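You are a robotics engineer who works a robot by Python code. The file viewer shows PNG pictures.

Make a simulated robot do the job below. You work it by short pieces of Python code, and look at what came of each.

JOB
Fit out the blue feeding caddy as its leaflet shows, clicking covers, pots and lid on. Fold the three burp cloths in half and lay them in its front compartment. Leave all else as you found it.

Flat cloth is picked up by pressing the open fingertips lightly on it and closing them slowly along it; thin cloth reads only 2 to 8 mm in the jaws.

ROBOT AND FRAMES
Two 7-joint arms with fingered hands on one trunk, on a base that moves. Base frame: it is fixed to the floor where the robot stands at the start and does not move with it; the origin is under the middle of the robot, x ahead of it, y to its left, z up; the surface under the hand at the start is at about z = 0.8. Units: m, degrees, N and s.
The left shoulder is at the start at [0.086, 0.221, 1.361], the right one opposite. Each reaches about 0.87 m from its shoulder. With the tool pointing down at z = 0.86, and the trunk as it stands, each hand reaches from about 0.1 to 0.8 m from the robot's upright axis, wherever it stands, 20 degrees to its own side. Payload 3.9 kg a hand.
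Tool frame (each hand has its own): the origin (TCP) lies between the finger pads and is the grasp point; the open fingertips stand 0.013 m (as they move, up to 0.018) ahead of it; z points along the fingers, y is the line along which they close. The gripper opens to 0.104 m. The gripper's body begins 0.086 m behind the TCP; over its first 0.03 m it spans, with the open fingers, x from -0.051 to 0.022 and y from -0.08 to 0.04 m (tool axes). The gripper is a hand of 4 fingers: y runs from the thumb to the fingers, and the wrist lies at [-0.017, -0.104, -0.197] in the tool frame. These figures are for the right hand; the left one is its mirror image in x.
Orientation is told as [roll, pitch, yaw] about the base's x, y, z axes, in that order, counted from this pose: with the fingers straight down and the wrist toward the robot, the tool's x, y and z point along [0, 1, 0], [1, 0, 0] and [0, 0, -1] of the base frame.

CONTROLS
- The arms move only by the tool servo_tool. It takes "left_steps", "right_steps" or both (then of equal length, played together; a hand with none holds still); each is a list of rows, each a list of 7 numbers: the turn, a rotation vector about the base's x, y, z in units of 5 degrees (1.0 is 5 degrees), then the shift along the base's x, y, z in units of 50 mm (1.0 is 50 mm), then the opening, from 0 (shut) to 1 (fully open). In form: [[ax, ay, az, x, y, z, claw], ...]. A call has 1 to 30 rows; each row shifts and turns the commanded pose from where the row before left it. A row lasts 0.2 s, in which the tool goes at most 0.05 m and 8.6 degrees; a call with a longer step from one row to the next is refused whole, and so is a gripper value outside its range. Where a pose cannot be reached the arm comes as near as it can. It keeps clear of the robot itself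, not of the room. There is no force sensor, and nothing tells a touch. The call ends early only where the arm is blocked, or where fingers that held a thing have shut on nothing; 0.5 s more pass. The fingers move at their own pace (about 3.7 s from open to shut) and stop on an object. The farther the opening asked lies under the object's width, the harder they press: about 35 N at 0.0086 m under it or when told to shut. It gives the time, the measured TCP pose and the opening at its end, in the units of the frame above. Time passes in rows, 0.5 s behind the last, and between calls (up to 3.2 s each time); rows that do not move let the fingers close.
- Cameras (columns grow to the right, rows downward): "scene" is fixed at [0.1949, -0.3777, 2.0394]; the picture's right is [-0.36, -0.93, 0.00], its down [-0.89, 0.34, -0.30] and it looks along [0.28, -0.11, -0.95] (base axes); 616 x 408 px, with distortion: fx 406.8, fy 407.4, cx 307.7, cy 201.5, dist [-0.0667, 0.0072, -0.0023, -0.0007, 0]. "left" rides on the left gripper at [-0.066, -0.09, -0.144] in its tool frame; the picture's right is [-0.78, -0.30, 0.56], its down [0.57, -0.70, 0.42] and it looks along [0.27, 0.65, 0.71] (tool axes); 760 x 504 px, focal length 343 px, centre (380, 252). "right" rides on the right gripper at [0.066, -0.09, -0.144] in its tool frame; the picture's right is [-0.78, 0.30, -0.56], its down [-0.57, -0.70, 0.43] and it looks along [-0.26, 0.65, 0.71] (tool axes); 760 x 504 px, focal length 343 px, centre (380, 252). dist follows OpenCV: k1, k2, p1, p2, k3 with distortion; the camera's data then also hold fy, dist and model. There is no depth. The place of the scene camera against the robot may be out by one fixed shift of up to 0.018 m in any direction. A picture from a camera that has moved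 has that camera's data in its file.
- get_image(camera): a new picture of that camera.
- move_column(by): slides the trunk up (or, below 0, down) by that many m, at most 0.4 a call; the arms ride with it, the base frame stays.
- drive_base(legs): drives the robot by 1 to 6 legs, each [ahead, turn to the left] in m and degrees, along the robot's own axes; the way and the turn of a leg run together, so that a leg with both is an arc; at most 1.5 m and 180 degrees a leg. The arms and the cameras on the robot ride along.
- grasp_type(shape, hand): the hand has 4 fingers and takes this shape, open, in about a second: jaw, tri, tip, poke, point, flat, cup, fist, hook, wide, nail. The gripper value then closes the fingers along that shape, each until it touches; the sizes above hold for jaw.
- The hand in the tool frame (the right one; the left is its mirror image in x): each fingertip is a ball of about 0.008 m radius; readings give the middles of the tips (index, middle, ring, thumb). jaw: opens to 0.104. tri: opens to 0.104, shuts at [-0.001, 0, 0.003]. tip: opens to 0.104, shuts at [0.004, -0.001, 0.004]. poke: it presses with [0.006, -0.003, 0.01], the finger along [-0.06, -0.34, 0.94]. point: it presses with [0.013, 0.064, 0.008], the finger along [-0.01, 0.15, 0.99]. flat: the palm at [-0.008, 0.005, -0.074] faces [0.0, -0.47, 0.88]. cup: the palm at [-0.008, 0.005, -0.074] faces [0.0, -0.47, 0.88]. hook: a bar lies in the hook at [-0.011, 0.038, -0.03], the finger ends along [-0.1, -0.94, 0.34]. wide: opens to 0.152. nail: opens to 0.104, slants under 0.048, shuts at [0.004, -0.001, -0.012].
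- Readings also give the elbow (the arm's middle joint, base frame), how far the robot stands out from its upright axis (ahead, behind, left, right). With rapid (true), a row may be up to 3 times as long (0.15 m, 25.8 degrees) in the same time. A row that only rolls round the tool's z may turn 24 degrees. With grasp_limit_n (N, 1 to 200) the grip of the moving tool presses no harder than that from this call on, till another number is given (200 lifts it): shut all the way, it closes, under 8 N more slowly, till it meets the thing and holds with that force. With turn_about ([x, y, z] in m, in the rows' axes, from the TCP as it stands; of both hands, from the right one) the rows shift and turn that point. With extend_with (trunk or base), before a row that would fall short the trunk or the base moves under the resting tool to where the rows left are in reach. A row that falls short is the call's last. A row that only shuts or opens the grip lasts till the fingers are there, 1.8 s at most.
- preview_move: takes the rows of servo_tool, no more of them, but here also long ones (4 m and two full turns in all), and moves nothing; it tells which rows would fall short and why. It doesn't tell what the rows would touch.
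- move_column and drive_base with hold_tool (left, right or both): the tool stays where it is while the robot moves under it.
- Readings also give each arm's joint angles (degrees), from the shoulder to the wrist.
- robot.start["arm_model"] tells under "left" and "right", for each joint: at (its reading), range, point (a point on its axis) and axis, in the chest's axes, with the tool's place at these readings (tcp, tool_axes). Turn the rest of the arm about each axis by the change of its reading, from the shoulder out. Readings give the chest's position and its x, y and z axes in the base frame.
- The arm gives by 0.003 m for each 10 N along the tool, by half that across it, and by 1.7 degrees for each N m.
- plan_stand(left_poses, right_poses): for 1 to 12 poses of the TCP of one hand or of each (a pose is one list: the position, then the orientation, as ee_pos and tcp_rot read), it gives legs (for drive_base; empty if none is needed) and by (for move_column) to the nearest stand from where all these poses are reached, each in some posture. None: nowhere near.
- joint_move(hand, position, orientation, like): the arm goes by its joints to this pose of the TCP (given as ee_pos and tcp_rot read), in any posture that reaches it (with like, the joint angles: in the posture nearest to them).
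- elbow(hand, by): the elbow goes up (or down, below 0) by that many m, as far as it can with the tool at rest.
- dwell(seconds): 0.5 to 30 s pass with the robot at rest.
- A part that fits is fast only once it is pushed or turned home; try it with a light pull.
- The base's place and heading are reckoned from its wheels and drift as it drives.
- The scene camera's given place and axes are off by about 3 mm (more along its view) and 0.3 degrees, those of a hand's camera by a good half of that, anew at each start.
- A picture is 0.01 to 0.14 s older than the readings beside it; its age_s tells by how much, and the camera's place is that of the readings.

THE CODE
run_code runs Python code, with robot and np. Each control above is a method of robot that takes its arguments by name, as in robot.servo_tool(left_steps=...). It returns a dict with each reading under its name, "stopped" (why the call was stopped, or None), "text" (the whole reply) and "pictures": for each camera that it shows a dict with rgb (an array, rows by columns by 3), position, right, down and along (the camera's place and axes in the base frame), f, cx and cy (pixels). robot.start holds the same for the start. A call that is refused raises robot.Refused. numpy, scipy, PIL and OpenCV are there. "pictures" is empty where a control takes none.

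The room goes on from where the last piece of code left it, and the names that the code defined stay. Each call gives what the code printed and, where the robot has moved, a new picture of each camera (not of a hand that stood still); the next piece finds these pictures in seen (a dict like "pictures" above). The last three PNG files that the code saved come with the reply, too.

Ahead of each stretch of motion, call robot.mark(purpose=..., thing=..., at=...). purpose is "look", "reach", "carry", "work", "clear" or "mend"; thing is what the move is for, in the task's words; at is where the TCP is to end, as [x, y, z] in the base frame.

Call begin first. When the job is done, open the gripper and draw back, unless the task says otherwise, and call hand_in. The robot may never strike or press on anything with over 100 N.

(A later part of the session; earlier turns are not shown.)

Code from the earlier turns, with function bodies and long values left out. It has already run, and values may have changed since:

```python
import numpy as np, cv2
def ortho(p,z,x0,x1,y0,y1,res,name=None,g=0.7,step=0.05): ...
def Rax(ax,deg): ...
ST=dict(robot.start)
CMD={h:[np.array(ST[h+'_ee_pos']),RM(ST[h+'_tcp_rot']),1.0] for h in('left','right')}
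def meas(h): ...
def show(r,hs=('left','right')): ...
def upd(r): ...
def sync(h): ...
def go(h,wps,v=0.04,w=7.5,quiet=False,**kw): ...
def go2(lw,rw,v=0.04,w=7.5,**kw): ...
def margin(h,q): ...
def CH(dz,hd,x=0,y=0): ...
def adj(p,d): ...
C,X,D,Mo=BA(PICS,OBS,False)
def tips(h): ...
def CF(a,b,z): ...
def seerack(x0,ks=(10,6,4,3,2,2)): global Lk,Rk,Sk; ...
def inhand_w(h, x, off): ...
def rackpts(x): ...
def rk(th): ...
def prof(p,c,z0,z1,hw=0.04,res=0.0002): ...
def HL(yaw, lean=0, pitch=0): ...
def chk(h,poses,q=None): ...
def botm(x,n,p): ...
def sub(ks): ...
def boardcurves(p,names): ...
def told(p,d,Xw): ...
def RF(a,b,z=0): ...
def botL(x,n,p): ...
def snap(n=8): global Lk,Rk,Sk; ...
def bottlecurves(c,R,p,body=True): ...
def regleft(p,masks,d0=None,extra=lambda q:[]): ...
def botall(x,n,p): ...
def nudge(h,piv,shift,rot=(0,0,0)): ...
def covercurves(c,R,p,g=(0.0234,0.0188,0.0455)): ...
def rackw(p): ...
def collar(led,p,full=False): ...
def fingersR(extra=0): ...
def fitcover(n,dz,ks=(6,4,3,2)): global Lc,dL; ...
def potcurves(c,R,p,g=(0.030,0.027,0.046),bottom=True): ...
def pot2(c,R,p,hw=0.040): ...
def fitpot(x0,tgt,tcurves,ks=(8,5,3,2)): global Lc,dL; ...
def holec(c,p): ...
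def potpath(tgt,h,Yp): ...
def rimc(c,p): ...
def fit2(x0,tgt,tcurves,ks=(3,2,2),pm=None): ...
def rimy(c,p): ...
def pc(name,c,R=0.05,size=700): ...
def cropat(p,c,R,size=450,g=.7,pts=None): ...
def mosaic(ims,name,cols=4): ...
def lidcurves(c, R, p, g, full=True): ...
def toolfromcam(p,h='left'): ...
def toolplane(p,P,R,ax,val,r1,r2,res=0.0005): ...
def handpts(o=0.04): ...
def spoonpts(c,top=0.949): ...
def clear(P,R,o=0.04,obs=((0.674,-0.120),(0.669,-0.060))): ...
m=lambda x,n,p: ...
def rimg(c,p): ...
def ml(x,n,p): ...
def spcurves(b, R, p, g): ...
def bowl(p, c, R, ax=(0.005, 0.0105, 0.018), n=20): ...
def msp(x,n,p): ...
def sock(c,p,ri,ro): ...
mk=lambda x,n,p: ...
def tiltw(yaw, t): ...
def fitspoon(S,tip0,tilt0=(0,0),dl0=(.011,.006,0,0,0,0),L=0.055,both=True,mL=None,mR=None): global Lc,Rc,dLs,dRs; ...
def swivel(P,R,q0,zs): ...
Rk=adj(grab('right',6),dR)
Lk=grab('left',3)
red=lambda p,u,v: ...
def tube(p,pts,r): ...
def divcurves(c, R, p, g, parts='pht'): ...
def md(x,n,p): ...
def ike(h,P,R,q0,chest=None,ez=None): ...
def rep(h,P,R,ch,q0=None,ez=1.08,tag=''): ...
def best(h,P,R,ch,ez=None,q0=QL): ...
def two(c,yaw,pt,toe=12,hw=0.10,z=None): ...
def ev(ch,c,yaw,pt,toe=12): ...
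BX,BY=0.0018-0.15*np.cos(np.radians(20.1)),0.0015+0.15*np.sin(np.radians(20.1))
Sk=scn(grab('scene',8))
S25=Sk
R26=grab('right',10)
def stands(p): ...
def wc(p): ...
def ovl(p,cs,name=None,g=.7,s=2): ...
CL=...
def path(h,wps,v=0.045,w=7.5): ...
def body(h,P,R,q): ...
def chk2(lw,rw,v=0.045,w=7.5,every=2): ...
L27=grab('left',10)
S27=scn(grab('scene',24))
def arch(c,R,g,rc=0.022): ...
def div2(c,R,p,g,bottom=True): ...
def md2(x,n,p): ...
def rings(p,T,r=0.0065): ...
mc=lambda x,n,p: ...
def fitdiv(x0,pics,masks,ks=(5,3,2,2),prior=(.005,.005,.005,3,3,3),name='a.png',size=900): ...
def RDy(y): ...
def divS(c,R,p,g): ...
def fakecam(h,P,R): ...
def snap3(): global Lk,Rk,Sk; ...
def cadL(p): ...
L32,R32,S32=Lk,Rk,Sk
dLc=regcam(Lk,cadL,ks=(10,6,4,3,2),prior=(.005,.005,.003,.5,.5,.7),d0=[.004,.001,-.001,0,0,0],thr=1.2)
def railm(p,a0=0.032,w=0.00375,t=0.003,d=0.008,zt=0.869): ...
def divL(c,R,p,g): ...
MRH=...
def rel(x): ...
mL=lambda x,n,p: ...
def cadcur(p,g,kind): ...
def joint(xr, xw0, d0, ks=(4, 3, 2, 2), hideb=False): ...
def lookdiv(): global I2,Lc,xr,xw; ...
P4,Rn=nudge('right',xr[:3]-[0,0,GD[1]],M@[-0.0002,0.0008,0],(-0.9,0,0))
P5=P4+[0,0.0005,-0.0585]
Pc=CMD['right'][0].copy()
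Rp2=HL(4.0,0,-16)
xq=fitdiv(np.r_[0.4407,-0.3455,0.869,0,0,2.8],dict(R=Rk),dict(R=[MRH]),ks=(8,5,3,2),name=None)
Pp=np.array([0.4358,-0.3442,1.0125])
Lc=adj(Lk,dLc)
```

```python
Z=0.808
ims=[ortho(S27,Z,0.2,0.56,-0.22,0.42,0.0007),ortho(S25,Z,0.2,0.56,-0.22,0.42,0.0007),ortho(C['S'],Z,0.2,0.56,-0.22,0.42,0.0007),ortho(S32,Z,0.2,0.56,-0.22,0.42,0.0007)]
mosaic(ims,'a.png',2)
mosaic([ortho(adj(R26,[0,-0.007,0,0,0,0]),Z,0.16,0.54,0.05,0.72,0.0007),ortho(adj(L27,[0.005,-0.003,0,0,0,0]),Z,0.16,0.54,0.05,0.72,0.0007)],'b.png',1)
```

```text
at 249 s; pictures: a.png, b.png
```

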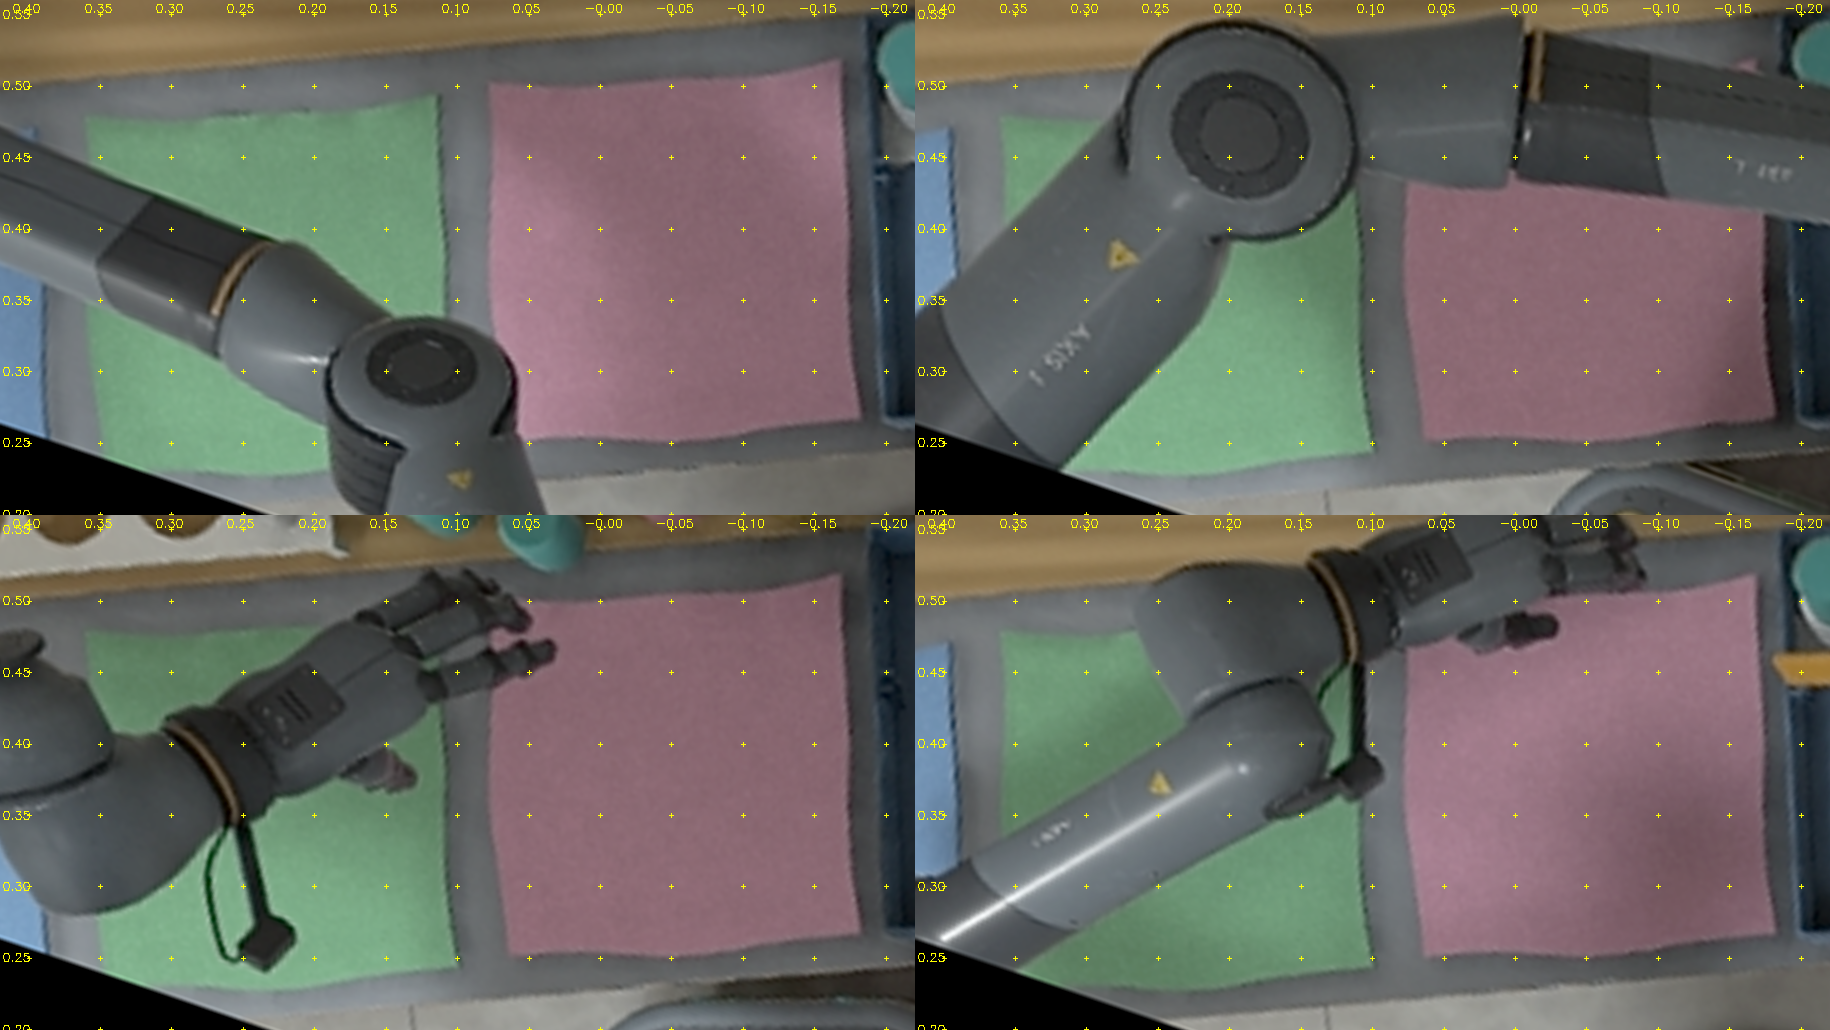

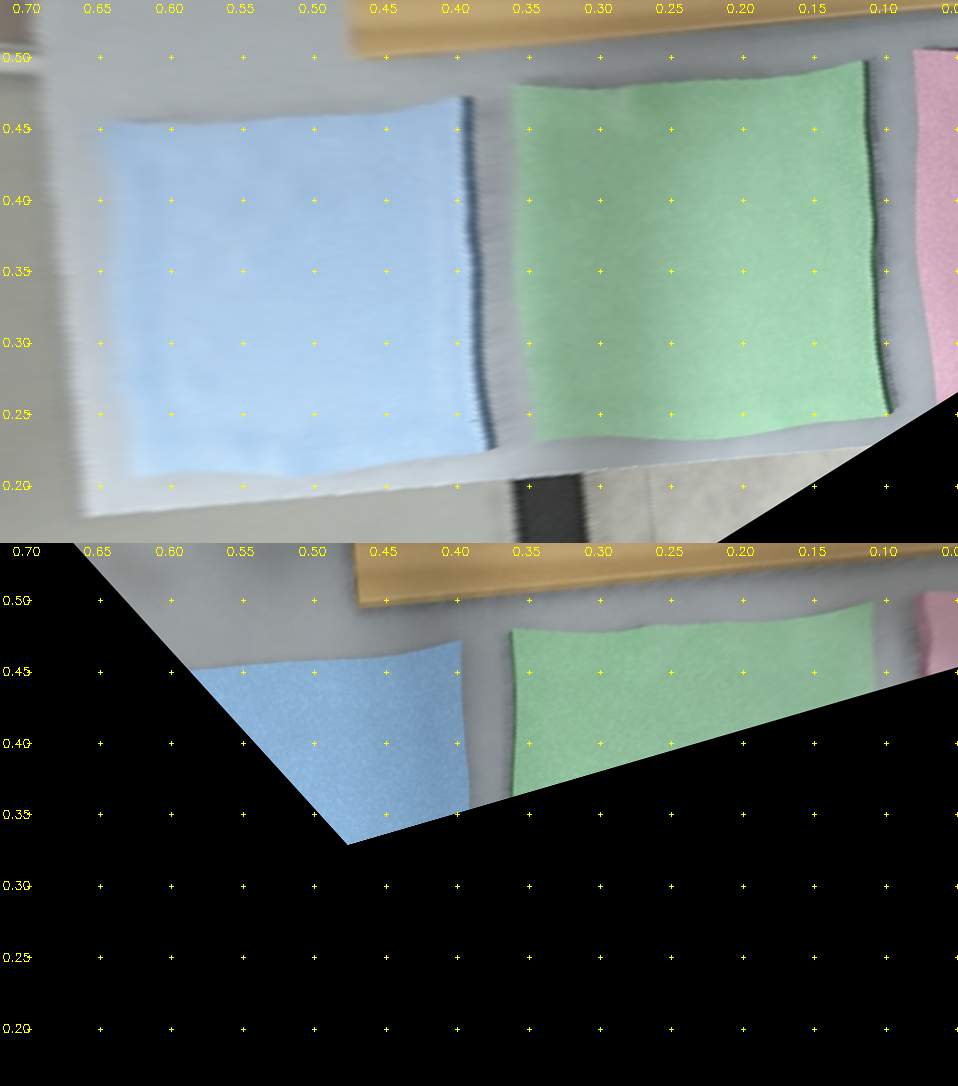

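```python
import inspect
snap3()
from PIL import Image
Image.fromarray(Sk['rgb']).resize((1232,816),Image.LANCZOS).save('s.png')
Image.fromarray(Lk['rgb']).save('l.png')
Image.fromarray(Rk['rgb']).save('r.png')
import dis
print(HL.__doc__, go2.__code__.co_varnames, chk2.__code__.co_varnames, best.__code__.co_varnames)
print(HL(0,0,0),HL(0,0,15),HL(10,0,0),HL(0,10,0))
```

```text
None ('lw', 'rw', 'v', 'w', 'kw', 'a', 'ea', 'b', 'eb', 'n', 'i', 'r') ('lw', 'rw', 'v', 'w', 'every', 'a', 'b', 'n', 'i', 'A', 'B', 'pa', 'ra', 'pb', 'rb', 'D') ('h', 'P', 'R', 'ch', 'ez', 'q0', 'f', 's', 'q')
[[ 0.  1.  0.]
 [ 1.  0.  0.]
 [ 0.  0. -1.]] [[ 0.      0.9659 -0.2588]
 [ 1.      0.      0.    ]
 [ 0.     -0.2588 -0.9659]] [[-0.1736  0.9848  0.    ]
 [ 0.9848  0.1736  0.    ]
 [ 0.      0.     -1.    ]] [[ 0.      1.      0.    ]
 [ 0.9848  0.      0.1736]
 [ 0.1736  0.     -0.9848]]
at 249 s; pictures: s.png, l.png, r.png
```

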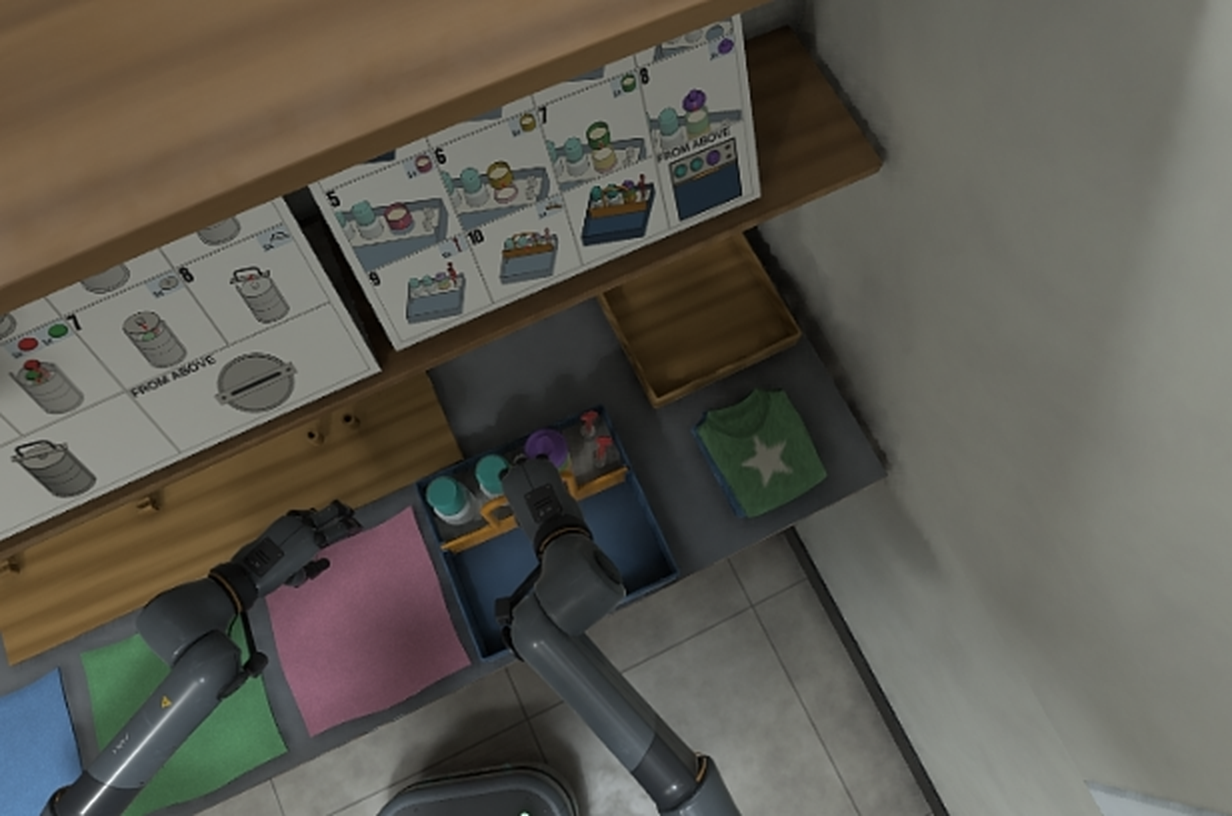

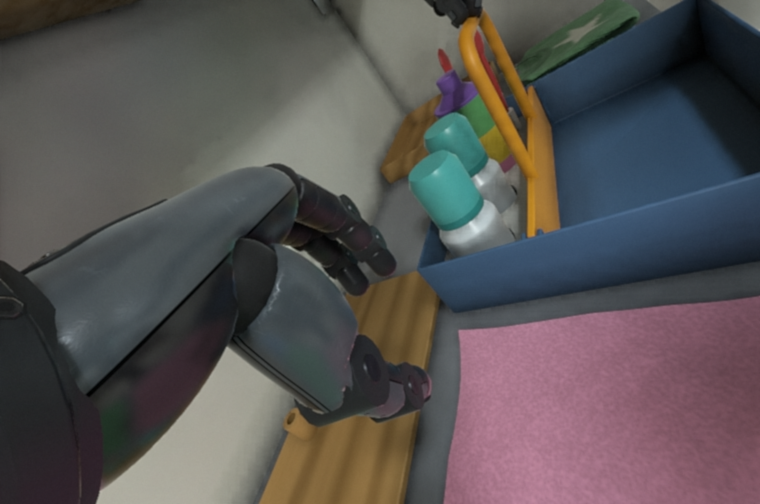

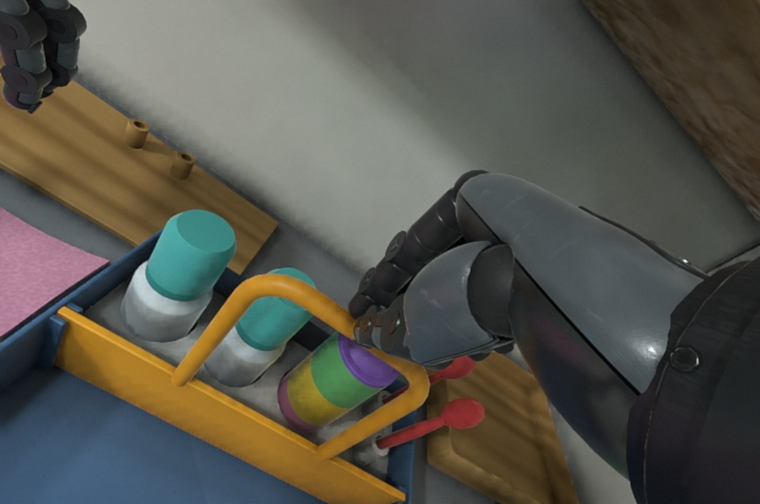

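```python
print(np.round(handpts(0.04),3) if not isinstance(handpts(0.04),(list,tuple)) else handpts(0.04))
dis.dis(best)
dis.dis(chk2)
```

```text
LOAD_FAST                5 (a)
              CALL                     1
              LOAD_GLOBAL              5 (len + NULL)
              LOAD_FAST                6 (b)
              CALL                     1
              CALL                     2
              STORE_FAST               7 (n)

 17           LOAD_GLOBAL              7 (list + NULL)
              LOAD_GLOBAL              9 (range + NULL)
              LOAD_CONST               3 (0)
              LOAD_FAST                7 (n)
              LOAD_CONST               4 (1)
              BINARY_OP               10 (-)
              LOAD_FAST                4 (every)
              CALL                     3
              CALL                     1
              LOAD_FAST                7 (n)
              LOAD_CONST               4 (1)
              BINARY_OP               10 (-)
              BUILD_LIST               1
              BINARY_OP                0 (+)
              GET_ITER
      L1:     EXTENDED_ARG             1
              FOR_ITER               297 (to L2)
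              STORE_FAST               8 (i)

 18           LOAD_FAST                5 (a)
              LOAD_GLOBAL             11 (min + NULL)
              LOAD_FAST                8 (i)
              LOAD_GLOBAL              5 (len + NULL)
              LOAD_FAST                5 (a)
              CALL                     1
              LOAD_CONST               4 (1)
              BINARY_OP               10 (-)
              CALL                     2
              BINARY_SUBSCR
              STORE_FAST_LOAD_FAST   150 (A, b)
              LOAD_GLOBAL             11 (min + NULL)
              LOAD_FAST                8 (i)
              LOAD_GLOBAL              5 (len + NULL)
              LOAD_FAST                6 (b)
              CALL                     1
              LOAD_CONST               4 (1)
              BINARY_OP               10 (-)
              CALL                     2
              BINARY_SUBSCR
              STORE_FAST              10 (B)
              LOAD_GLOBAL             13 (body + NULL)
              LOAD_CONST               1 ('left')
              BUILD_LIST               1
              LOAD_FAST                9 (A)
              LOAD_CONST               0 (None)
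              LOAD_CONST               5 (3)
              BINARY_SLICE
              LIST_EXTEND              1
              CALL_INTRINSIC_1         6 (INTRINSIC_LIST_TO_TUPLE)
              CALL_FUNCTION_EX         0
              UNPACK_SEQUENCE          2
              STORE_FAST_STORE_FAST  188 (pa, ra)
              LOAD_GLOBAL             13 (body + NULL)
              LOAD_CONST               2 ('right')
              BUILD_LIST               1
              LOAD_FAST               10 (B)
              LOAD_CONST               0 (None)
              LOAD_CONST               5 (3)
              BINARY_SLICE
              LIST_EXTEND              1
              CALL_INTRINSIC_1         6 (INTRINSIC_LIST_TO_TUPLE)
              CALL_FUNCTION_EX         0
              UNPACK_SEQUENCE          2
              STORE_FAST_STORE_FAST  222 (pb, rb)

 19           LOAD_GLOBAL             14 (np)
              LOAD_ATTR               16 (linalg)
              LOAD_ATTR               19 (norm + NULL|self)
              LOAD_FAST               11 (pa)
              LOAD_CONST               0 (None)
              LOAD_CONST               0 (None)
              BUILD_SLICE              2
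              LOAD_CONST               0 (None)
              BUILD_TUPLE              2
              BINARY_SUBSCR
              LOAD_FAST               13 (pb)
              LOAD_CONST               0 (None)
              BINARY_SUBSCR
              BINARY_OP               10 (-)
              LOAD_CONST               6 (2)
              LOAD_CONST               7 (('axis',))
              CALL_KW                  2
              LOAD_FAST               12 (ra)
              LOAD_CONST               0 (None)
              LOAD_CONST               0 (None)
              BUILD_SLICE              2
              LOAD_CONST               0 (None)
              BUILD_TUPLE              2
              BINARY_SUBSCR
              BINARY_OP               10 (-)
              LOAD_FAST               14 (rb)
              LOAD_CONST               0 (None)
              BINARY_SUBSCR
              BINARY_OP               10 (-)
              LOAD_ATTR               11 (min + NULL|self)
              CALL                     0
              STORE_FAST              15 (D)

 20           LOAD_GLOBAL             21 (print + NULL)
              LOAD_FAST                8 (i)
              LOAD_CONST               8 ('L')
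              LOAD_FAST                9 (A)
              LOAD_CONST               3 (0)
              BINARY_SUBSCR
              LOAD_ATTR               23 (round + NULL|self)
              LOAD_CONST               6 (2)
              CALL                     1
              LOAD_CONST               9 ('e%.3f m%2.0f sh%.3f')
              LOAD_FAST                9 (A)
              LOAD_CONST               5 (3)
              BINARY_SUBSCR
              LOAD_GLOBAL             25 (margin + NULL)
              LOAD_CONST               1 ('left')
              LOAD_FAST                9 (A)
              LOAD_CONST               6 (2)
              BINARY_SUBSCR
              CALL                     2
              LOAD_GLOBAL             27 (armgap + NULL)
              LOAD_CONST               1 ('left')
              LOAD_FAST                9 (A)
              LOAD_CONST               6 (2)
              BINARY_SUBSCR
              CALL                     2
              LOAD_CONST               3 (0)
              BINARY_SUBSCR
              BUILD_TUPLE              3
              BINARY_OP                6 (%)
              LOAD_CONST              10 ('| R')
              LOAD_FAST               10 (B)
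              LOAD_CONST               3 (0)
              BINARY_SUBSCR
              LOAD_ATTR               23 (round + NULL|self)
              LOAD_CONST               6 (2)
              CALL                     1
              LOAD_CONST               9 ('e%.3f m%2.0f sh%.3f')
              LOAD_FAST               10 (B)
              LOAD_CONST               5 (3)
              BINARY_SUBSCR
              LOAD_GLOBAL             25 (margin + NULL)
              LOAD_CONST               2 ('right')
              LOAD_FAST               10 (B)
              LOAD_CONST               6 (2)
              BINARY_SUBSCR
              CALL                     2
              LOAD_GLOBAL             27 (armgap + NULL)
              LOAD_CONST               2 ('right')
              LOAD_FAST               10 (B)
              LOAD_CONST               6 (2)
              BINARY_SUBSCR
              CALL                     2
              LOAD_CONST               3 (0)
              BINARY_SUBSCR
              BUILD_TUPLE              3
              BINARY_OP                6 (%)
              LOAD_CONST              11 ('| gap %.3f')
              LOAD_FAST               15 (D)
              BINARY_OP                6 (%)
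              CALL                     8
              POP_TOP
              EXTENDED_ARG             1
              JUMP_BACKWARD          300 (to L1)

 17   L2:     END_FOR
              POP_TOP

 21           LOAD_GLOBAL             21 (print + NULL)
              LOAD_FAST_CHECK          9 (A)
              LOAD_CONST               6 (2)
              BINARY_SUBSCR
              LOAD_ATTR               23 (round + NULL|self)
              CALL                     0
              LOAD_FAST_CHECK         10 (B)
              LOAD_CONST               6 (2)
              BINARY_SUBSCR
              LOAD_ATTR               23 (round + NULL|self)
              CALL                     0
              CALL                     2
              POP_TOP
              RETURN_CONST             0 (None)
at 249 s; pictures: none, as the robot has not moved
```

```python
hp=handpts(0.04)
try:
    print(np.round(hp,3))
except Exception as e: print(hp)
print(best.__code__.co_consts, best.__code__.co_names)
def pair(c,head,z,pitch=0,half=0.095,toe=8,o=0.6,offL=(0,0,0),offR=(0,0,0)):
    u=np.array([-np.sin(np.radians(head)),np.cos(np.radians(head)),0]);c=np.array([c[0],c[1],z])
    B=Rax([0,0,1],head) if False else None
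    from scipy.spatial.transform import Rotation as Ro
    Rh=Ro.from_euler('z',head,degrees=True).as_matrix();Rp=Ro.from_euler('y',pitch,degrees=True).as_matrix()
    RL=Rh@Rp@HL(-toe,0,0);RR=Rh@Rp@HL(toe,0,0)
    return (c+half*u+np.array(offL),RL,o),(c-half*u+np.array(offR),RR,o)
oL=(-0.002,0,0);oR=(0.003,0.003,0)
cp=(0.383,-0.052)
def P2(c,head,z,pitch=0,o=0.6,**k): return pair(c,head,z,pitch,o=o,offL=oL,offR=oR,**k)
hov=P2(cp,4,0.86)
print(np.round(P2(cp,0,0.86,15,toe=0)[0][1],3))
lw=[(np.array([0.44,-0.04,0.94]),HL(-40,0,-14),0.6),hov[0]]
rw=[(np.array([0.437,-0.344,1.04]),CMD['right'][1],0.1),(np.array([0.41,-0.22,1.02]),HL(8,0,-8),0.4),hov[1]]
seq=[P2(cp,4,0.82),P2(cp,4,0.99,o=0),P2(CF(-0.10,0.15,0)[:2],3,1.02,10,o=0),P2(CF(-0.11,0,0)[:2],3,1.02,15,o=0),P2(CF(-0.12,0,0)[:2],3,0.908,15,o=0),P2(CF(-0.042,0,0)[:2],3,0.847,15,o=0)]
chk2(lw+[s[0] for s in seq],rw+[s[1] for s in seq],every=2)
```

```text
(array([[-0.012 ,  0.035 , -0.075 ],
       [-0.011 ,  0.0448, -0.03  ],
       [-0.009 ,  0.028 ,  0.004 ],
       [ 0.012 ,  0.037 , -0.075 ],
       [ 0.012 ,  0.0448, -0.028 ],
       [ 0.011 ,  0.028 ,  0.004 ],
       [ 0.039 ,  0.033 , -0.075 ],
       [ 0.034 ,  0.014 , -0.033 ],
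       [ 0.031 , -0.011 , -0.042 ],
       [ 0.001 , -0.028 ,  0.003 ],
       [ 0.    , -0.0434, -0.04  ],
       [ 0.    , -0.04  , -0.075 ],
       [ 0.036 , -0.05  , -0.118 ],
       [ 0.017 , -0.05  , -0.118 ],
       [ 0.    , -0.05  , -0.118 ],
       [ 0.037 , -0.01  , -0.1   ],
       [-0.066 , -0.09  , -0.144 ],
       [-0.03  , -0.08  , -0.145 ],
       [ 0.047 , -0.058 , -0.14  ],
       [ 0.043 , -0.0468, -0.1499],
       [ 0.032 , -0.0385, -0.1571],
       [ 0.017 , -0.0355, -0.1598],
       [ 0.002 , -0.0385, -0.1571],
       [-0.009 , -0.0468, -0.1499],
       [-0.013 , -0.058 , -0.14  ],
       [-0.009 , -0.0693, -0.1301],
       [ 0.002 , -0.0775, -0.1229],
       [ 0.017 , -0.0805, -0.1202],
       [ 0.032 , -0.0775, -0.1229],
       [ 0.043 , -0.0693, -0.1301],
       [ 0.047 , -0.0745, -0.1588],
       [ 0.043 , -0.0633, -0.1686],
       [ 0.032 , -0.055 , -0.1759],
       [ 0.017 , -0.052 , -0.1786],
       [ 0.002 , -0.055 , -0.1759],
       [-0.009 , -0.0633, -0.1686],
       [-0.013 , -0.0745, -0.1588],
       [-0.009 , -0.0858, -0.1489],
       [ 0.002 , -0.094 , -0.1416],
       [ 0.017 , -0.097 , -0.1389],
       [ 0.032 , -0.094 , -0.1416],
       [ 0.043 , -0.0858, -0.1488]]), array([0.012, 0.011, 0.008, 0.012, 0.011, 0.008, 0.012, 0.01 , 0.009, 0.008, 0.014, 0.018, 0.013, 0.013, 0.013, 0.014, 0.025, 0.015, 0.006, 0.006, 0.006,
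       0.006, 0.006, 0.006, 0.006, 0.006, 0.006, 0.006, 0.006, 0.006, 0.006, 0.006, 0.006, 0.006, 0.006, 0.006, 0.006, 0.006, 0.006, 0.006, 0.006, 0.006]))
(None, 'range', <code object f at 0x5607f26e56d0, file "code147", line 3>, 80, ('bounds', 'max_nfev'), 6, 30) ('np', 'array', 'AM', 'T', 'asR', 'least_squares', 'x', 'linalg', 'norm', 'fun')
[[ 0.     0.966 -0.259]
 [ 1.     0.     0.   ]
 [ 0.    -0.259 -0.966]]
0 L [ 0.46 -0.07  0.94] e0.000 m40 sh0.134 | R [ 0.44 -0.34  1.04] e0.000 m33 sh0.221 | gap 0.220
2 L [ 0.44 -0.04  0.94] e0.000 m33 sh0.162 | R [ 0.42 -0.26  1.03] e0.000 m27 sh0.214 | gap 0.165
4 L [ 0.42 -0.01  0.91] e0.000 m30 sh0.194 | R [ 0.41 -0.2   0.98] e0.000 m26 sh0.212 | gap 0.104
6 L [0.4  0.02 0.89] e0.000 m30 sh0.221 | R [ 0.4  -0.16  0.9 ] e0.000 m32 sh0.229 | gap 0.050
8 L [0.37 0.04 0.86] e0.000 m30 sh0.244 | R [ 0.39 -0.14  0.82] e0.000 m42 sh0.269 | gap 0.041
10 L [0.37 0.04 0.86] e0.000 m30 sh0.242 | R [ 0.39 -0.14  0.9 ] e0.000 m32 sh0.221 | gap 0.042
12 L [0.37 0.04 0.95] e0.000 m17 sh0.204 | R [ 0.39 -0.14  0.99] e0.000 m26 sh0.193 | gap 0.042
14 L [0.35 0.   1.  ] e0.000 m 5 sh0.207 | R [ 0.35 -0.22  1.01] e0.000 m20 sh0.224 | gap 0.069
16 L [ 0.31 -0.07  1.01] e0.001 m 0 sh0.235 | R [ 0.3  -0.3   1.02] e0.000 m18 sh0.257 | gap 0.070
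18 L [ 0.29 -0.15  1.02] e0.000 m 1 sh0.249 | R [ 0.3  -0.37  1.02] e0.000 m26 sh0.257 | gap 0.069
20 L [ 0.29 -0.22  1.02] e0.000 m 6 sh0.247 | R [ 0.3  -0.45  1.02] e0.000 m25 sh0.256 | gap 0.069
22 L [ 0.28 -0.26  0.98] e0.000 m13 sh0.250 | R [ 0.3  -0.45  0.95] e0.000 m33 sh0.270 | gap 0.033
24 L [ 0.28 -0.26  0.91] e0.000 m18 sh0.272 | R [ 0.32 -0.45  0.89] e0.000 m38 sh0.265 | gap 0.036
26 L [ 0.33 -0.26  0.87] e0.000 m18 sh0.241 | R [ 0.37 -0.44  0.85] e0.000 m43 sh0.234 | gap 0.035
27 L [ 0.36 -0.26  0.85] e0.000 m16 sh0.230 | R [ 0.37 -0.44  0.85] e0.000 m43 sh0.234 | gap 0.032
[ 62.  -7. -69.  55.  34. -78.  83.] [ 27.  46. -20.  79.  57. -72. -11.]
at 249 s; pictures: none, as the robot has not moved
```

```python
r=best('left',*P2(cp,4,0.99)[0][:2],CH(-0.12,-12,BX,BY));print(r)
print(CH(-0.12,-12,BX,BY))
print(ike('left',*P2(cp,4,0.99)[0][:2],np.array(ST['left_joint angles'])))
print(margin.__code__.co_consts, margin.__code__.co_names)
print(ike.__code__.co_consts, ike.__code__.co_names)
```

```text
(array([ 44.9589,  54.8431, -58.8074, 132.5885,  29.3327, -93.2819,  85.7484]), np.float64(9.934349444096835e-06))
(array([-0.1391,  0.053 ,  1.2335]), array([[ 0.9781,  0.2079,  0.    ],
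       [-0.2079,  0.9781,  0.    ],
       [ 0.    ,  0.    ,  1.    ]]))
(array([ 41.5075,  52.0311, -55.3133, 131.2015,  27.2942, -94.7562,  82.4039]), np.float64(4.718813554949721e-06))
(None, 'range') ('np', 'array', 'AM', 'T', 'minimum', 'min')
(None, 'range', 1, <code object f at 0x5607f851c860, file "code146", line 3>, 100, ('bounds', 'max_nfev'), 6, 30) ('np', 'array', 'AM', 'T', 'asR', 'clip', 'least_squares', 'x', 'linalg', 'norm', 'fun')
at 249 s; pictures: none, as the robot has not moved
```

```python
def mg(h,wp,ch):
    q,e=best(h,wp[0],wp[1],ch)
    return (margin(h,q) if e<2e-3 else -1000*e),q
cg=(0.3595,0.230);cb=(0.3365,0.5115)
poses={'pink lo':P2(cp,4,0.82),'pink hi':P2(cp,4,0.99),'pink hi-10':P2(cp,4,0.99,-10),'mid0':P2(CF(-0.09,0.15,0)[:2],3,1.0,0),'mid-10':P2(CF(-0.09,0.15,0)[:2],3,1.0,-10),'over0':P2(CF(-0.09,0,0)[:2],3,1.0,0),'td15':P2(CF(-0.12,0,0)[:2],3,0.908,15),'end15':P2(CF(-0.042,0,0)[:2],3,0.847,15),'green lo':P2(cg,3.6,0.82),'green hi':P2(cg,3.6,0.97)}
for dz in (-0.12,-0.05):
  for hd in (-12,-22):
    print('dz',dz,'hd',hd)
    for k,(l,r_) in poses.items():
        a,qa=mg('left',l,CH(dz,hd,BX,BY));b,qb=mg('right',r_,CH(dz,hd,BX,BY))
        print('  %-10s L%4.0f R%4.0f'%(k,a,b),qa.round(),qb.round())
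```

```text
dz -0.12 hd -12
  pink lo    L  32 R  40 [ 18.  36. -56. 112.  -0. -78.  74.] [ 27.  40. -54. 104.  22. -56.  40.]
  pink hi    L  11 R  25 [ 45.  55. -59. 133.  29. -93.  86.] [ 32.  38. -36. 119.  34. -82.  33.]
  pink hi-10 L  17 R  23 [ 14.  18. -39. 127. -15. -98.  49.] [ 16.  11. -23. 121.  10. -83.  10.]
  mid0       L   9 R  14 [  63.   27.  -72.  121.   32. -106.  101.] [  8.  48.  -7. 130.  48. -82.  15.]
  mid-10     L   6 R  11 [  64.   26.  -79.  122.   21. -109.  104.] [  2.  28.   0. 133.  34. -82.   0.]
  over0      L  13 R  34 [  70.   -1.  -69.   84.   28. -102.   95.] [  9.  51.   8. 110.  61. -80.  -7.]
  td15       L  24 R  35 [ 70.   1. -77.  80.  45. -88. 100.] [ 10.  55.  -5. 103.  62. -80.  -6.]
  end15      L  20 R  44 [ 71.  -3. -82.  60.  48. -73.  91.] [ 26.  49. -21.  81.  59. -71.  -9.]
  green lo   L  20 R  34 [-25.  69. -18. 124.  14. -44.  62.] [ 58.  11. -89.  87.  19. -65.  82.]
  green hi   L   3 R  33 [-20.  41.  10. 141.  31. -82.  27.] [ 66.  15. -75. 102.  31. -82.  76.]
dz -0.12 hd -22
  pink lo    L  25 R  49 [  8.  45. -48. 119.  -2. -78.  78.] [ 35.  29. -59.  95.  25. -56.  35.]
  pink hi    L   4 R  34 [ 29.  65. -46. 140.  28. -94.  87.] [ 42.  28. -44. 110.  34. -80.  31.]
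  pink hi-10 L   9 R  31 [  4.  20. -30. 135. -18. -98.  47.] [ 25.  12. -33. 113.  14. -79.  15.]
  mid0       L   5 R  22 [  57.   39.  -69.  129.   32. -110.  106.] [ 23.  42. -21. 122.  46. -82.  14.]
  mid-10     L  11 R  18 [  11.   -6.  -47.  116.  -41. -104.   49.] [ 13.  23. -11. 126.  32. -82.  -1.]
  over0      L   9 R  40 [  67.   12.  -69.   95.   30. -106.  101.] [ 26.  51. -12. 104.  63. -75.  -5.]
  td15       L  24 R  37 [ 67.  15. -77.  92.  45. -91. 107.] [ 28.  51. -23.  95.  62. -78.  -5.]
  end15      L  35 R  45 [ 61.  12. -75.  74.  40. -80.  95.] [ 41.  39. -33.  70.  59. -70. -12.]
  green lo   L  16 R  22 [-39.  33.   7. 128.  17. -54.  27.] [ 70.  -1. -98.  78.  28. -57.  85.]
  green hi   L  -2 R  26 [-62.  66.  34. 144.  41. -53.  50.] [ 69.   3. -76.  93.  32. -78.  70.]
dz -0.05 hd -12
  pink lo    L  43 R  51 [ 20.  36. -63. 101.  -4. -69.  81.] [ 25.  36. -58.  93.  17. -47.  41.]
  pink hi    L  19 R  31 [ 31.  46. -56. 125.  14. -90.  79.] [ 22.  29. -34. 113.  23. -77.  25.]
  pink hi-10 L  23 R  27 [  7.  19. -41. 121. -20. -86.  52.] [ 14.  27. -33. 117.  13. -67.  23.]
  mid0       L  12 R  20 [  48.   22.  -73.  114.   15. -103.   94.] [  3.  30.  -6. 124.  34. -82.   2.]
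  mid-10     L  18 R  16 [ 17.   1. -59. 106. -30. -97.  64.] [ -4.  23.  -3. 128.  30. -72.  -5.]
  over0      L  14 R  37 [ 53.  -9. -66.  76.   8. -97.  86.] [  5.  51.   1. 107.  59. -69.  -9.]
  td15       L  16 R  44 [ 54.  -7. -72.  69.  26. -86.  91.] [  9.  53. -11.  96.  58. -71.  -8.]
  end15      L   6 R  53 [ 55. -17. -64.  37.  23. -68.  78.] [ 26.  45. -27.  71.  59. -62. -13.]
  green lo   L  31 R  29 [-22.  53. -21. 113.   8. -41.  51.] [ 54.   6. -94.  75.  15. -57.  85.]
  green hi   L  10 R  33 [-21.  24.   6. 134.  19. -77.  15.] [ 52.  10. -74.  95.  17. -79.  68.]
dz -0.05 hd -22
  pink lo    L  36 R  48 [ 13.  47. -60. 108.  -4. -69.  90.] [ 33.  25. -63.  83.  21. -46.  35.]
  pink hi    L  16 R  38 [  3.  25. -30. 128.  -7. -95.  53.] [ 40.  32. -53. 106.  31. -69.  34.]
  pink hi-10 L  15 R  34 [ -2.  26. -35. 129. -20. -87.  56.] [ 30.  29. -49. 110.  18. -62.  32.]
  mid0       L   9 R  27 [  43.   33.  -69.  123.   15. -106.   98.] [ 14.  26. -18. 117.  33. -81.   1.]
  mid-10     L  19 R  24 [  6.   1. -50. 112. -39. -96.  58.] [  6.  15. -12. 120.  26. -75. -10.]
  over0      L  13 R  44 [  52.    5.  -66.   88.   12. -102.   93.] [ 21.  47. -15. 100.  58. -69.  -9.]
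  td15       L  26 R  43 [ 52.   7. -72.  82.  29. -89.  99.] [ 25.  46. -26.  89.  58. -72.  -9.]
  end15      L  27 R  52 [ 53.   4. -71.  61.  29. -74.  89.] [ 40.  31. -31.  57.  54. -63. -19.]
  green lo   L  28 R  16 [-36.  30.   1. 116.  12. -44.  27.] [ 56.  -7. -96.  63.  18. -52.  78.]
  green hi   L   5 R  20 [-29.  15.  19. 139.  20. -77.   8.] [ 54.  -3. -75.  85.  18. -75.  62.]
at 249 s; pictures: none, as the robot has not moved
```

```python
for dz in (-0.08,):
  for hd in (-12,):
    for k,(l,r_) in poses.items():
        a,qa=mg('left',l,CH(dz,hd,BX,BY));b,qb=mg('right',r_,CH(dz,hd,BX,BY))
        print('  %-10s L%4.0f R%4.0f'%(k,a,b),qa.round(),qb.round())
robot.mark(purpose='clear',thing='divider',at=[0.437,-0.344,1.04])
r=robot.move_column(by=0.04)
upd(r);show(r);print(r['stopped'],r['chest position'])
sync('left');sync('right');print(CMD)
```

```text
pink lo    L  38 R  46 [ 20.  38. -61. 106.  -1. -73.  80.] [ 26.  38. -56.  98.  19. -51.  41.]
  pink hi    L  15 R  28 [ 37.  50. -58. 129.  21. -92.  82.] [ 24.  28. -32. 116.  25. -82.  25.]
  pink hi-10 L  20 R  25 [  9.  19. -41. 124. -18. -91.  51.] [ 15.  25. -30. 119.  14. -73.  21.]
  mid0       L  10 R  17 [  55.   25.  -73.  118.   22. -105.   97.] [  5.  38.  -7. 127.  40. -82.   8.]
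  mid-10     L  14 R  14 [  19.   -1.  -58.  109.  -30. -101.   60.] [ -2.  21.  -1. 130.  30. -79.  -6.]
  over0      L  16 R  36 [ 61.  -5. -68.  80.  17. -99.  91.] [  6.  51.   4. 108.  60. -74.  -9.]
  td15       L  20 R  42 [ 61.  -3. -75.  74.  35. -87.  96.] [  9.  56. -11. 100.  61. -73.  -6.]
  end15      L  14 R  50 [ 62.  -9. -75.  50.  36. -71.  85.] [ 26.  48. -25.  76.  60. -65. -11.]
  green lo   L  26 R  32 [-23.  61. -21. 118.  10. -43.  57.] [ 58.   9. -94.  81.  18. -60.  86.]
  green hi   L   7 R  35 [-19.  26.   8. 137.  21. -82.  17.] [ 58.  12. -75.  99.  23. -80.  72.]
left pos [ 0.4704 -0.0859  0.9793] rot [-2.9, -19.9, -59.9] open 0.0506 err [ 0.4 -0.9 39.3] angerr [ 0.1 -0.   0.1] 
   q [34.8, 34.4, -42.9, 100.5, 47.3, -42.7, 5.7] elb [0.1869, 0.3388, 1.087]
right pos [ 0.4369 -0.3449  1.0381] rot [0.3, -16.0, 4.0] open 0.0 err [-0.2 -0.7 40.1] angerr [0.3 0.  0.1] 
   q [19.5, 52.4, -18.8, 109.8, 40.9, -53.7, 21.3] elb [-0.0549, -0.4159, 1.113]
  stopped None t 250.1 chest [-0.1406, 0.0517, 1.2736] base [-0.1434, 0.0518, -12.0]
None [-0.1406, 0.0517, 1.2736]
{'left': [array([ 0.4704, -0.0859,  0.9793]), array([[ 0.8727,  0.4716,  0.1267],
       [ 0.486 , -0.8135, -0.3195],
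       [-0.0476,  0.3404, -0.9391]]), 0.5], 'right': [array([ 0.4369, -0.3449,  1.0381]), array([[-0.0712,  0.9589,  0.2746],
       [ 0.9974,  0.0671,  0.0245],
       [ 0.005 ,  0.2756, -0.9612]]), 0]}
at 250 s; pictures: scene, right, left
```

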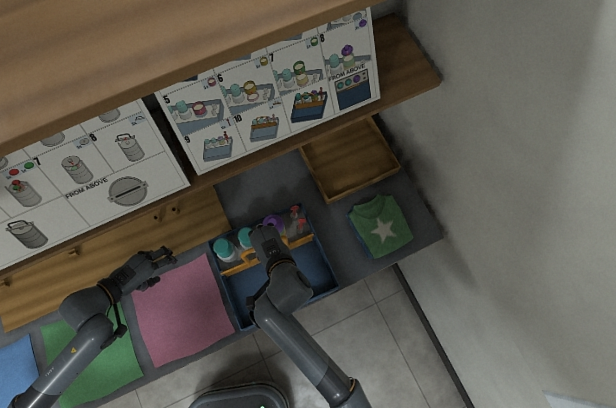

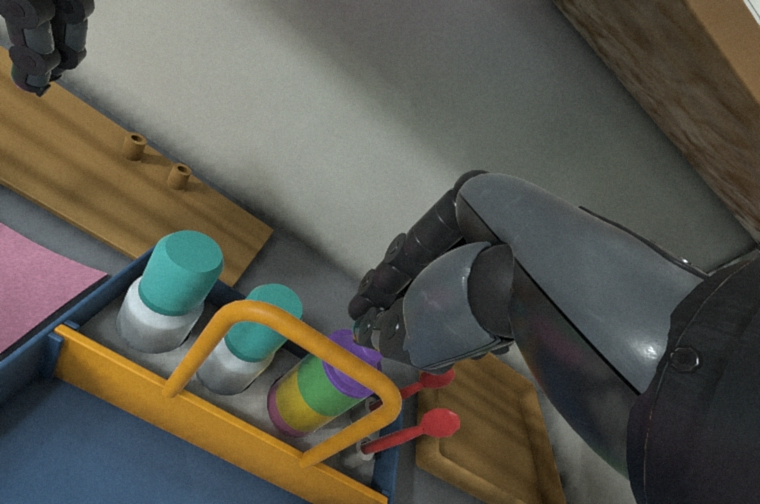

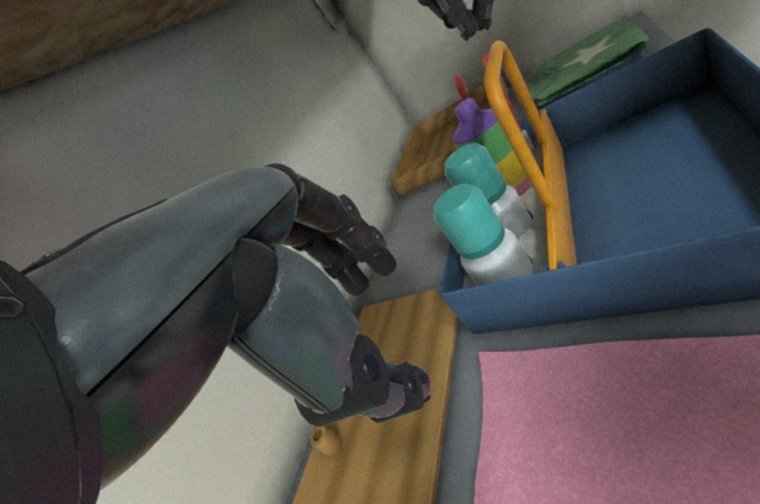

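```python
from scipy.spatial.transform import Rotation as Ro
def rows2(wps,v=0.04,w=7.5,start=None):
    cur={h:list(CMD[h]) for h in('left','right')} if start is None else start
    out={'left':[],'right':[]}
    for wp in wps:
        n=wp[2] if len(wp)>2 else 1
        d={}
        for h,t in zip(('left','right'),wp[:2]):
            if t is None: t=cur[h]
            dp=np.array(t[0])-cur[h][0];dr=Ro.from_matrix(t[1]@cur[h][1].T).as_rotvec(degrees=True)
            d[h]=(dp,dr,t)
            n=max(n,int(np.ceil(np.linalg.norm(dp)/v-1e-6)),int(np.ceil(np.linalg.norm(dr)/w-1e-6)))
        for h in d:
            dp,dr,t=d[h];o0=cur[h][2]
            for i in range(n):
                out[h].append([*map(float,dr/n/5),*map(float,dp/n/0.05),float(np.clip(o0+(t[2]-o0)*(i+1)/n,0,1))])
            cur[h]=[np.array(t[0],float),t[1],t[2]]
    return out,cur
def pv2(wps,v=0.04,w=7.5):
    o,c=rows2(wps,v,w);print(len(o['left']),'rows')
    print(robot.preview_move(left_steps=o['left'],right_steps=o['right'])['text'])
def mv2(wps,v=0.04,w=7.5,**kw):
    o,c=rows2(wps,v,w)
    r=robot.servo_tool(left_steps=o['left'],right_steps=o['right'],**kw)
    for h in c: CMD[h]=c[h]
    upd(r);show(r)
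    if r['stopped']: print(r['text'][:900])
    return r
W=[((np.array([0.43,-0.02,0.95]),HL(-34,0,-11),0.55),(np.array([0.41,-0.22,1.02]),HL(8,0,-8),0.3)),P2(cp,4,0.85)]
pv2(W)
chk2([w[0] for w in W],[w[1] for w in W],every=1)
for toe in (0,4):
    print('toe',toe);pv2([W[0],P2(cp,4,0.85,toe=toe),P2(cp,4,0.82,toe=toe)])
```

```text
9 rows
every row is in reach
left fingertips at the last pose, as now bent (base frame): [[0.407, 0.031, 0.847], [0.409, 0.052, 0.847], [0.369, 0.074, 0.906], [0.339, 0.046, 0.848]]
right fingertips at the last pose, as now bent (base frame): [[0.397, -0.136, 0.845], [0.4, -0.154, 0.847], [0.392, -0.175, 0.909], [0.388, -0.146, 0.846]]
0 L [ 0.46 -0.07  0.97] e0.000 m39 sh0.110 | R [ 0.43 -0.3   1.03] e0.000 m31 sh0.218 | gap 0.172
1 L [ 0.45 -0.05  0.96] e0.000 m36 sh0.128 | R [ 0.42 -0.26  1.03] e0.000 m28 sh0.214 | gap 0.148
2 L [ 0.44 -0.04  0.96] e0.000 m34 sh0.146 | R [ 0.41 -0.22  1.02] e0.000 m26 sh0.210 | gap 0.124
3 L [ 0.43 -0.02  0.95] e0.000 m32 sh0.164 | R [ 0.41 -0.2   0.99] e0.000 m28 sh0.211 | gap 0.102
4 L [ 0.42 -0.01  0.93] e0.000 m32 sh0.183 | R [ 0.4  -0.19  0.95] e0.000 m31 sh0.216 | gap 0.082
5 L [0.41 0.01 0.91] e0.000 m32 sh0.201 | R [ 0.4  -0.17  0.92] e0.000 m34 sh0.225 | gap 0.063
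6 L [0.4  0.02 0.89] e0.000 m33 sh0.218 | R [ 0.4  -0.16  0.88] e0.000 m38 sh0.236 | gap 0.046
7 L [0.39 0.03 0.87] e0.000 m34 sh0.234 | R [ 0.39 -0.14  0.85] e0.000 m43 sh0.251 | gap 0.033
8 L [0.37 0.04 0.85] e0.000 m36 sh0.249 | R [ 0.39 -0.14  0.85] e0.000 m43 sh0.251 | gap 0.032
[  7.  22. -43. 108. -10. -76.  59.] [ 21.  33. -47. 101.  19. -58.  32.]
toe 0
11 rows
every row is in reach
left fingertips at the last pose, as now bent (base frame): [[0.408, 0.036, 0.817], [0.407, 0.057, 0.817], [0.365, 0.073, 0.876], [0.339, 0.041, 0.818]]
right fingertips at the last pose, as now bent (base frame): [[0.398, -0.137, 0.816], [0.399, -0.155, 0.817], [0.388, -0.174, 0.879], [0.388, -0.145, 0.817]]
toe 4
10 rows
every row is in reach
left fingertips at the last pose, as now bent (base frame): [[0.408, 0.034, 0.817], [0.408, 0.055, 0.817], [0.367, 0.074, 0.876], [0.339, 0.044, 0.818]]
right fingertips at the last pose, as now bent (base frame): [[0.398, -0.136, 0.815], [0.399, -0.154, 0.817], [0.39, -0.175, 0.879], [0.388, -0.146, 0.816]]
at 251 s; pictures: scene
```

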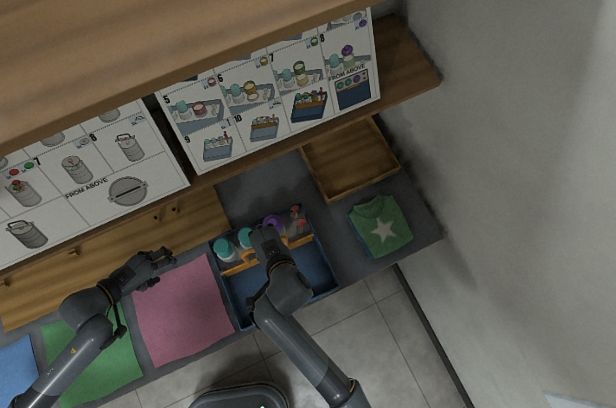

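```python
TOE=5
def P2(c,head,z,pitch=0,o=0.6,toe=None,**k): return pair(c,head,z,pitch,o=o,offL=oL,offR=oR,toe=TOE if toe is None else toe,**k)
W=[((np.array([0.43,-0.02,0.95]),HL(-34,0,-11),0.55),(np.array([0.41,-0.21,1.02]),HL(8,0,-8),0.25)),(*P2(cp,4,0.84),7)]
robot.mark(purpose='reach',thing='pink burp cloth',at=[0.392,-0.144,0.84])
r=mv2(W)
```

```text
left pos [0.3744 0.0438 0.841 ] rot [0.0, 0.0, -1.2] open 0.0607 err [0. 1. 1.] angerr [ 0.   0.  -0.2] 
   q [6.4, 20.9, -43.2, 106.0, -12.4, -76.5, 60.9] elb [0.0459, 0.325, 1.0011]
right pos [ 0.3929 -0.1441  0.8396] rot [-0.1, -0.1, 8.9] open 0.0603 err [ 0.3 -0.3 -0.4] angerr [-0.1 -0.1 -0.1] 
   q [20.4, 31.0, -46.6, 99.3, 15.5, -58.1, 35.0] elb [-0.023, -0.3269, 1.0401]
  stopped None t 254.2 chest [-0.1414, 0.0521, 1.2736] base [-0.1434, 0.0518, -12.0]
at 254 s; pictures: scene, right, left
```

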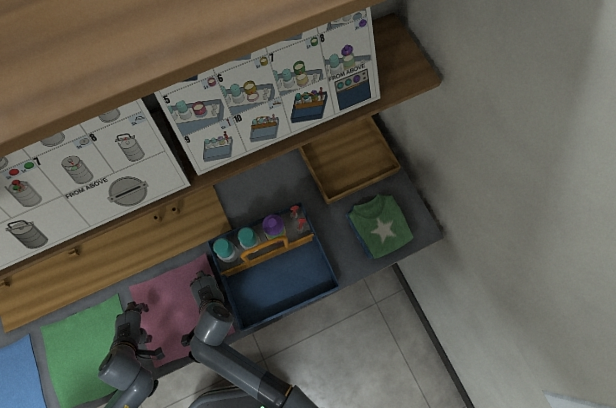

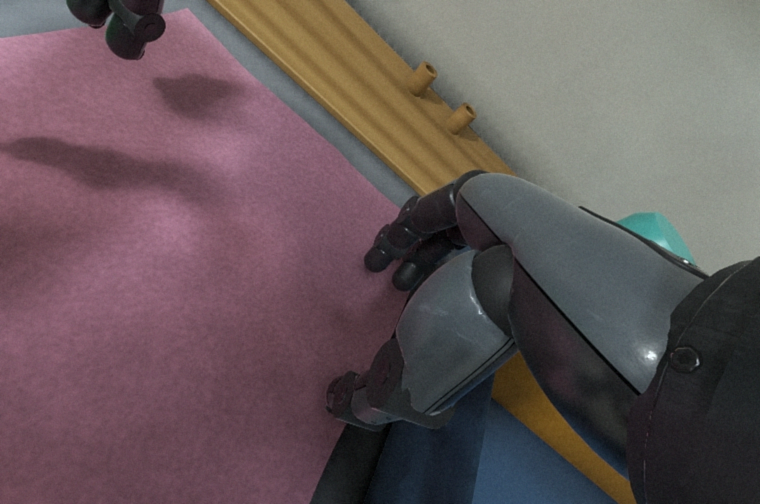

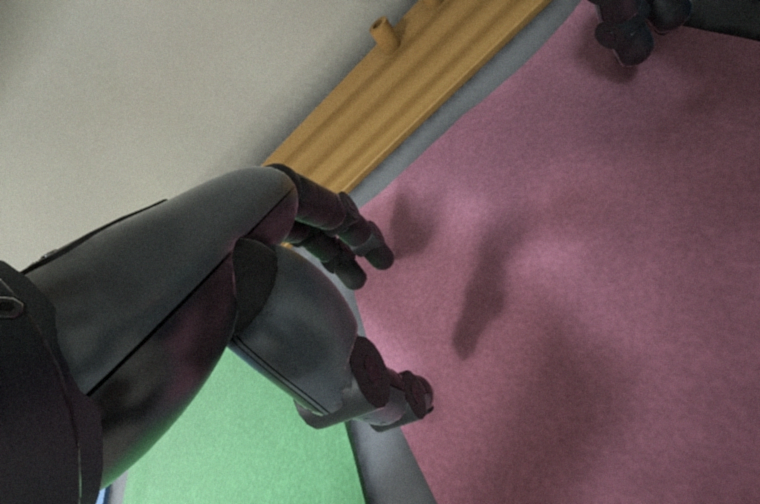

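```python
snap3()
print(CL if np.size(CL)<60 else np.shape(CL))
a=ortho(Lk,0.808,0.25,0.60,-0.25,0.15,0.0005,'oL.png')
b=ortho(Rk,0.808,0.25,0.60,-0.25,0.15,0.0005,'oR.png')
c_=ortho(Sk,0.808,0.20,0.60,-0.25,0.15,0.0005,'oS.png')
print(tips('left'),tips('right'))
```

```text
[[ 0.518 -0.168  0.808]
 [ 0.502  0.078  0.808]
 [ 0.268 -0.182  0.808]
 [ 0.252  0.062  0.808]
 [ 0.495  0.115  0.808]
 [ 0.477  0.36   0.808]
 [ 0.245  0.098  0.808]
 [ 0.469  0.395  0.808]]
[[0.4124 0.0332 0.8371]
 [0.4136 0.0536 0.8376]
 [0.3676 0.0745 0.8962]
 [0.3351 0.045  0.8378]] [[ 0.4299 -0.1283  0.836 ]
 [ 0.4332 -0.149   0.8356]
 [ 0.3901 -0.1752  0.8941]
 [ 0.3547 -0.1503  0.8368]]
at 254 s; pictures: oL.png, oR.png, oS.png
```

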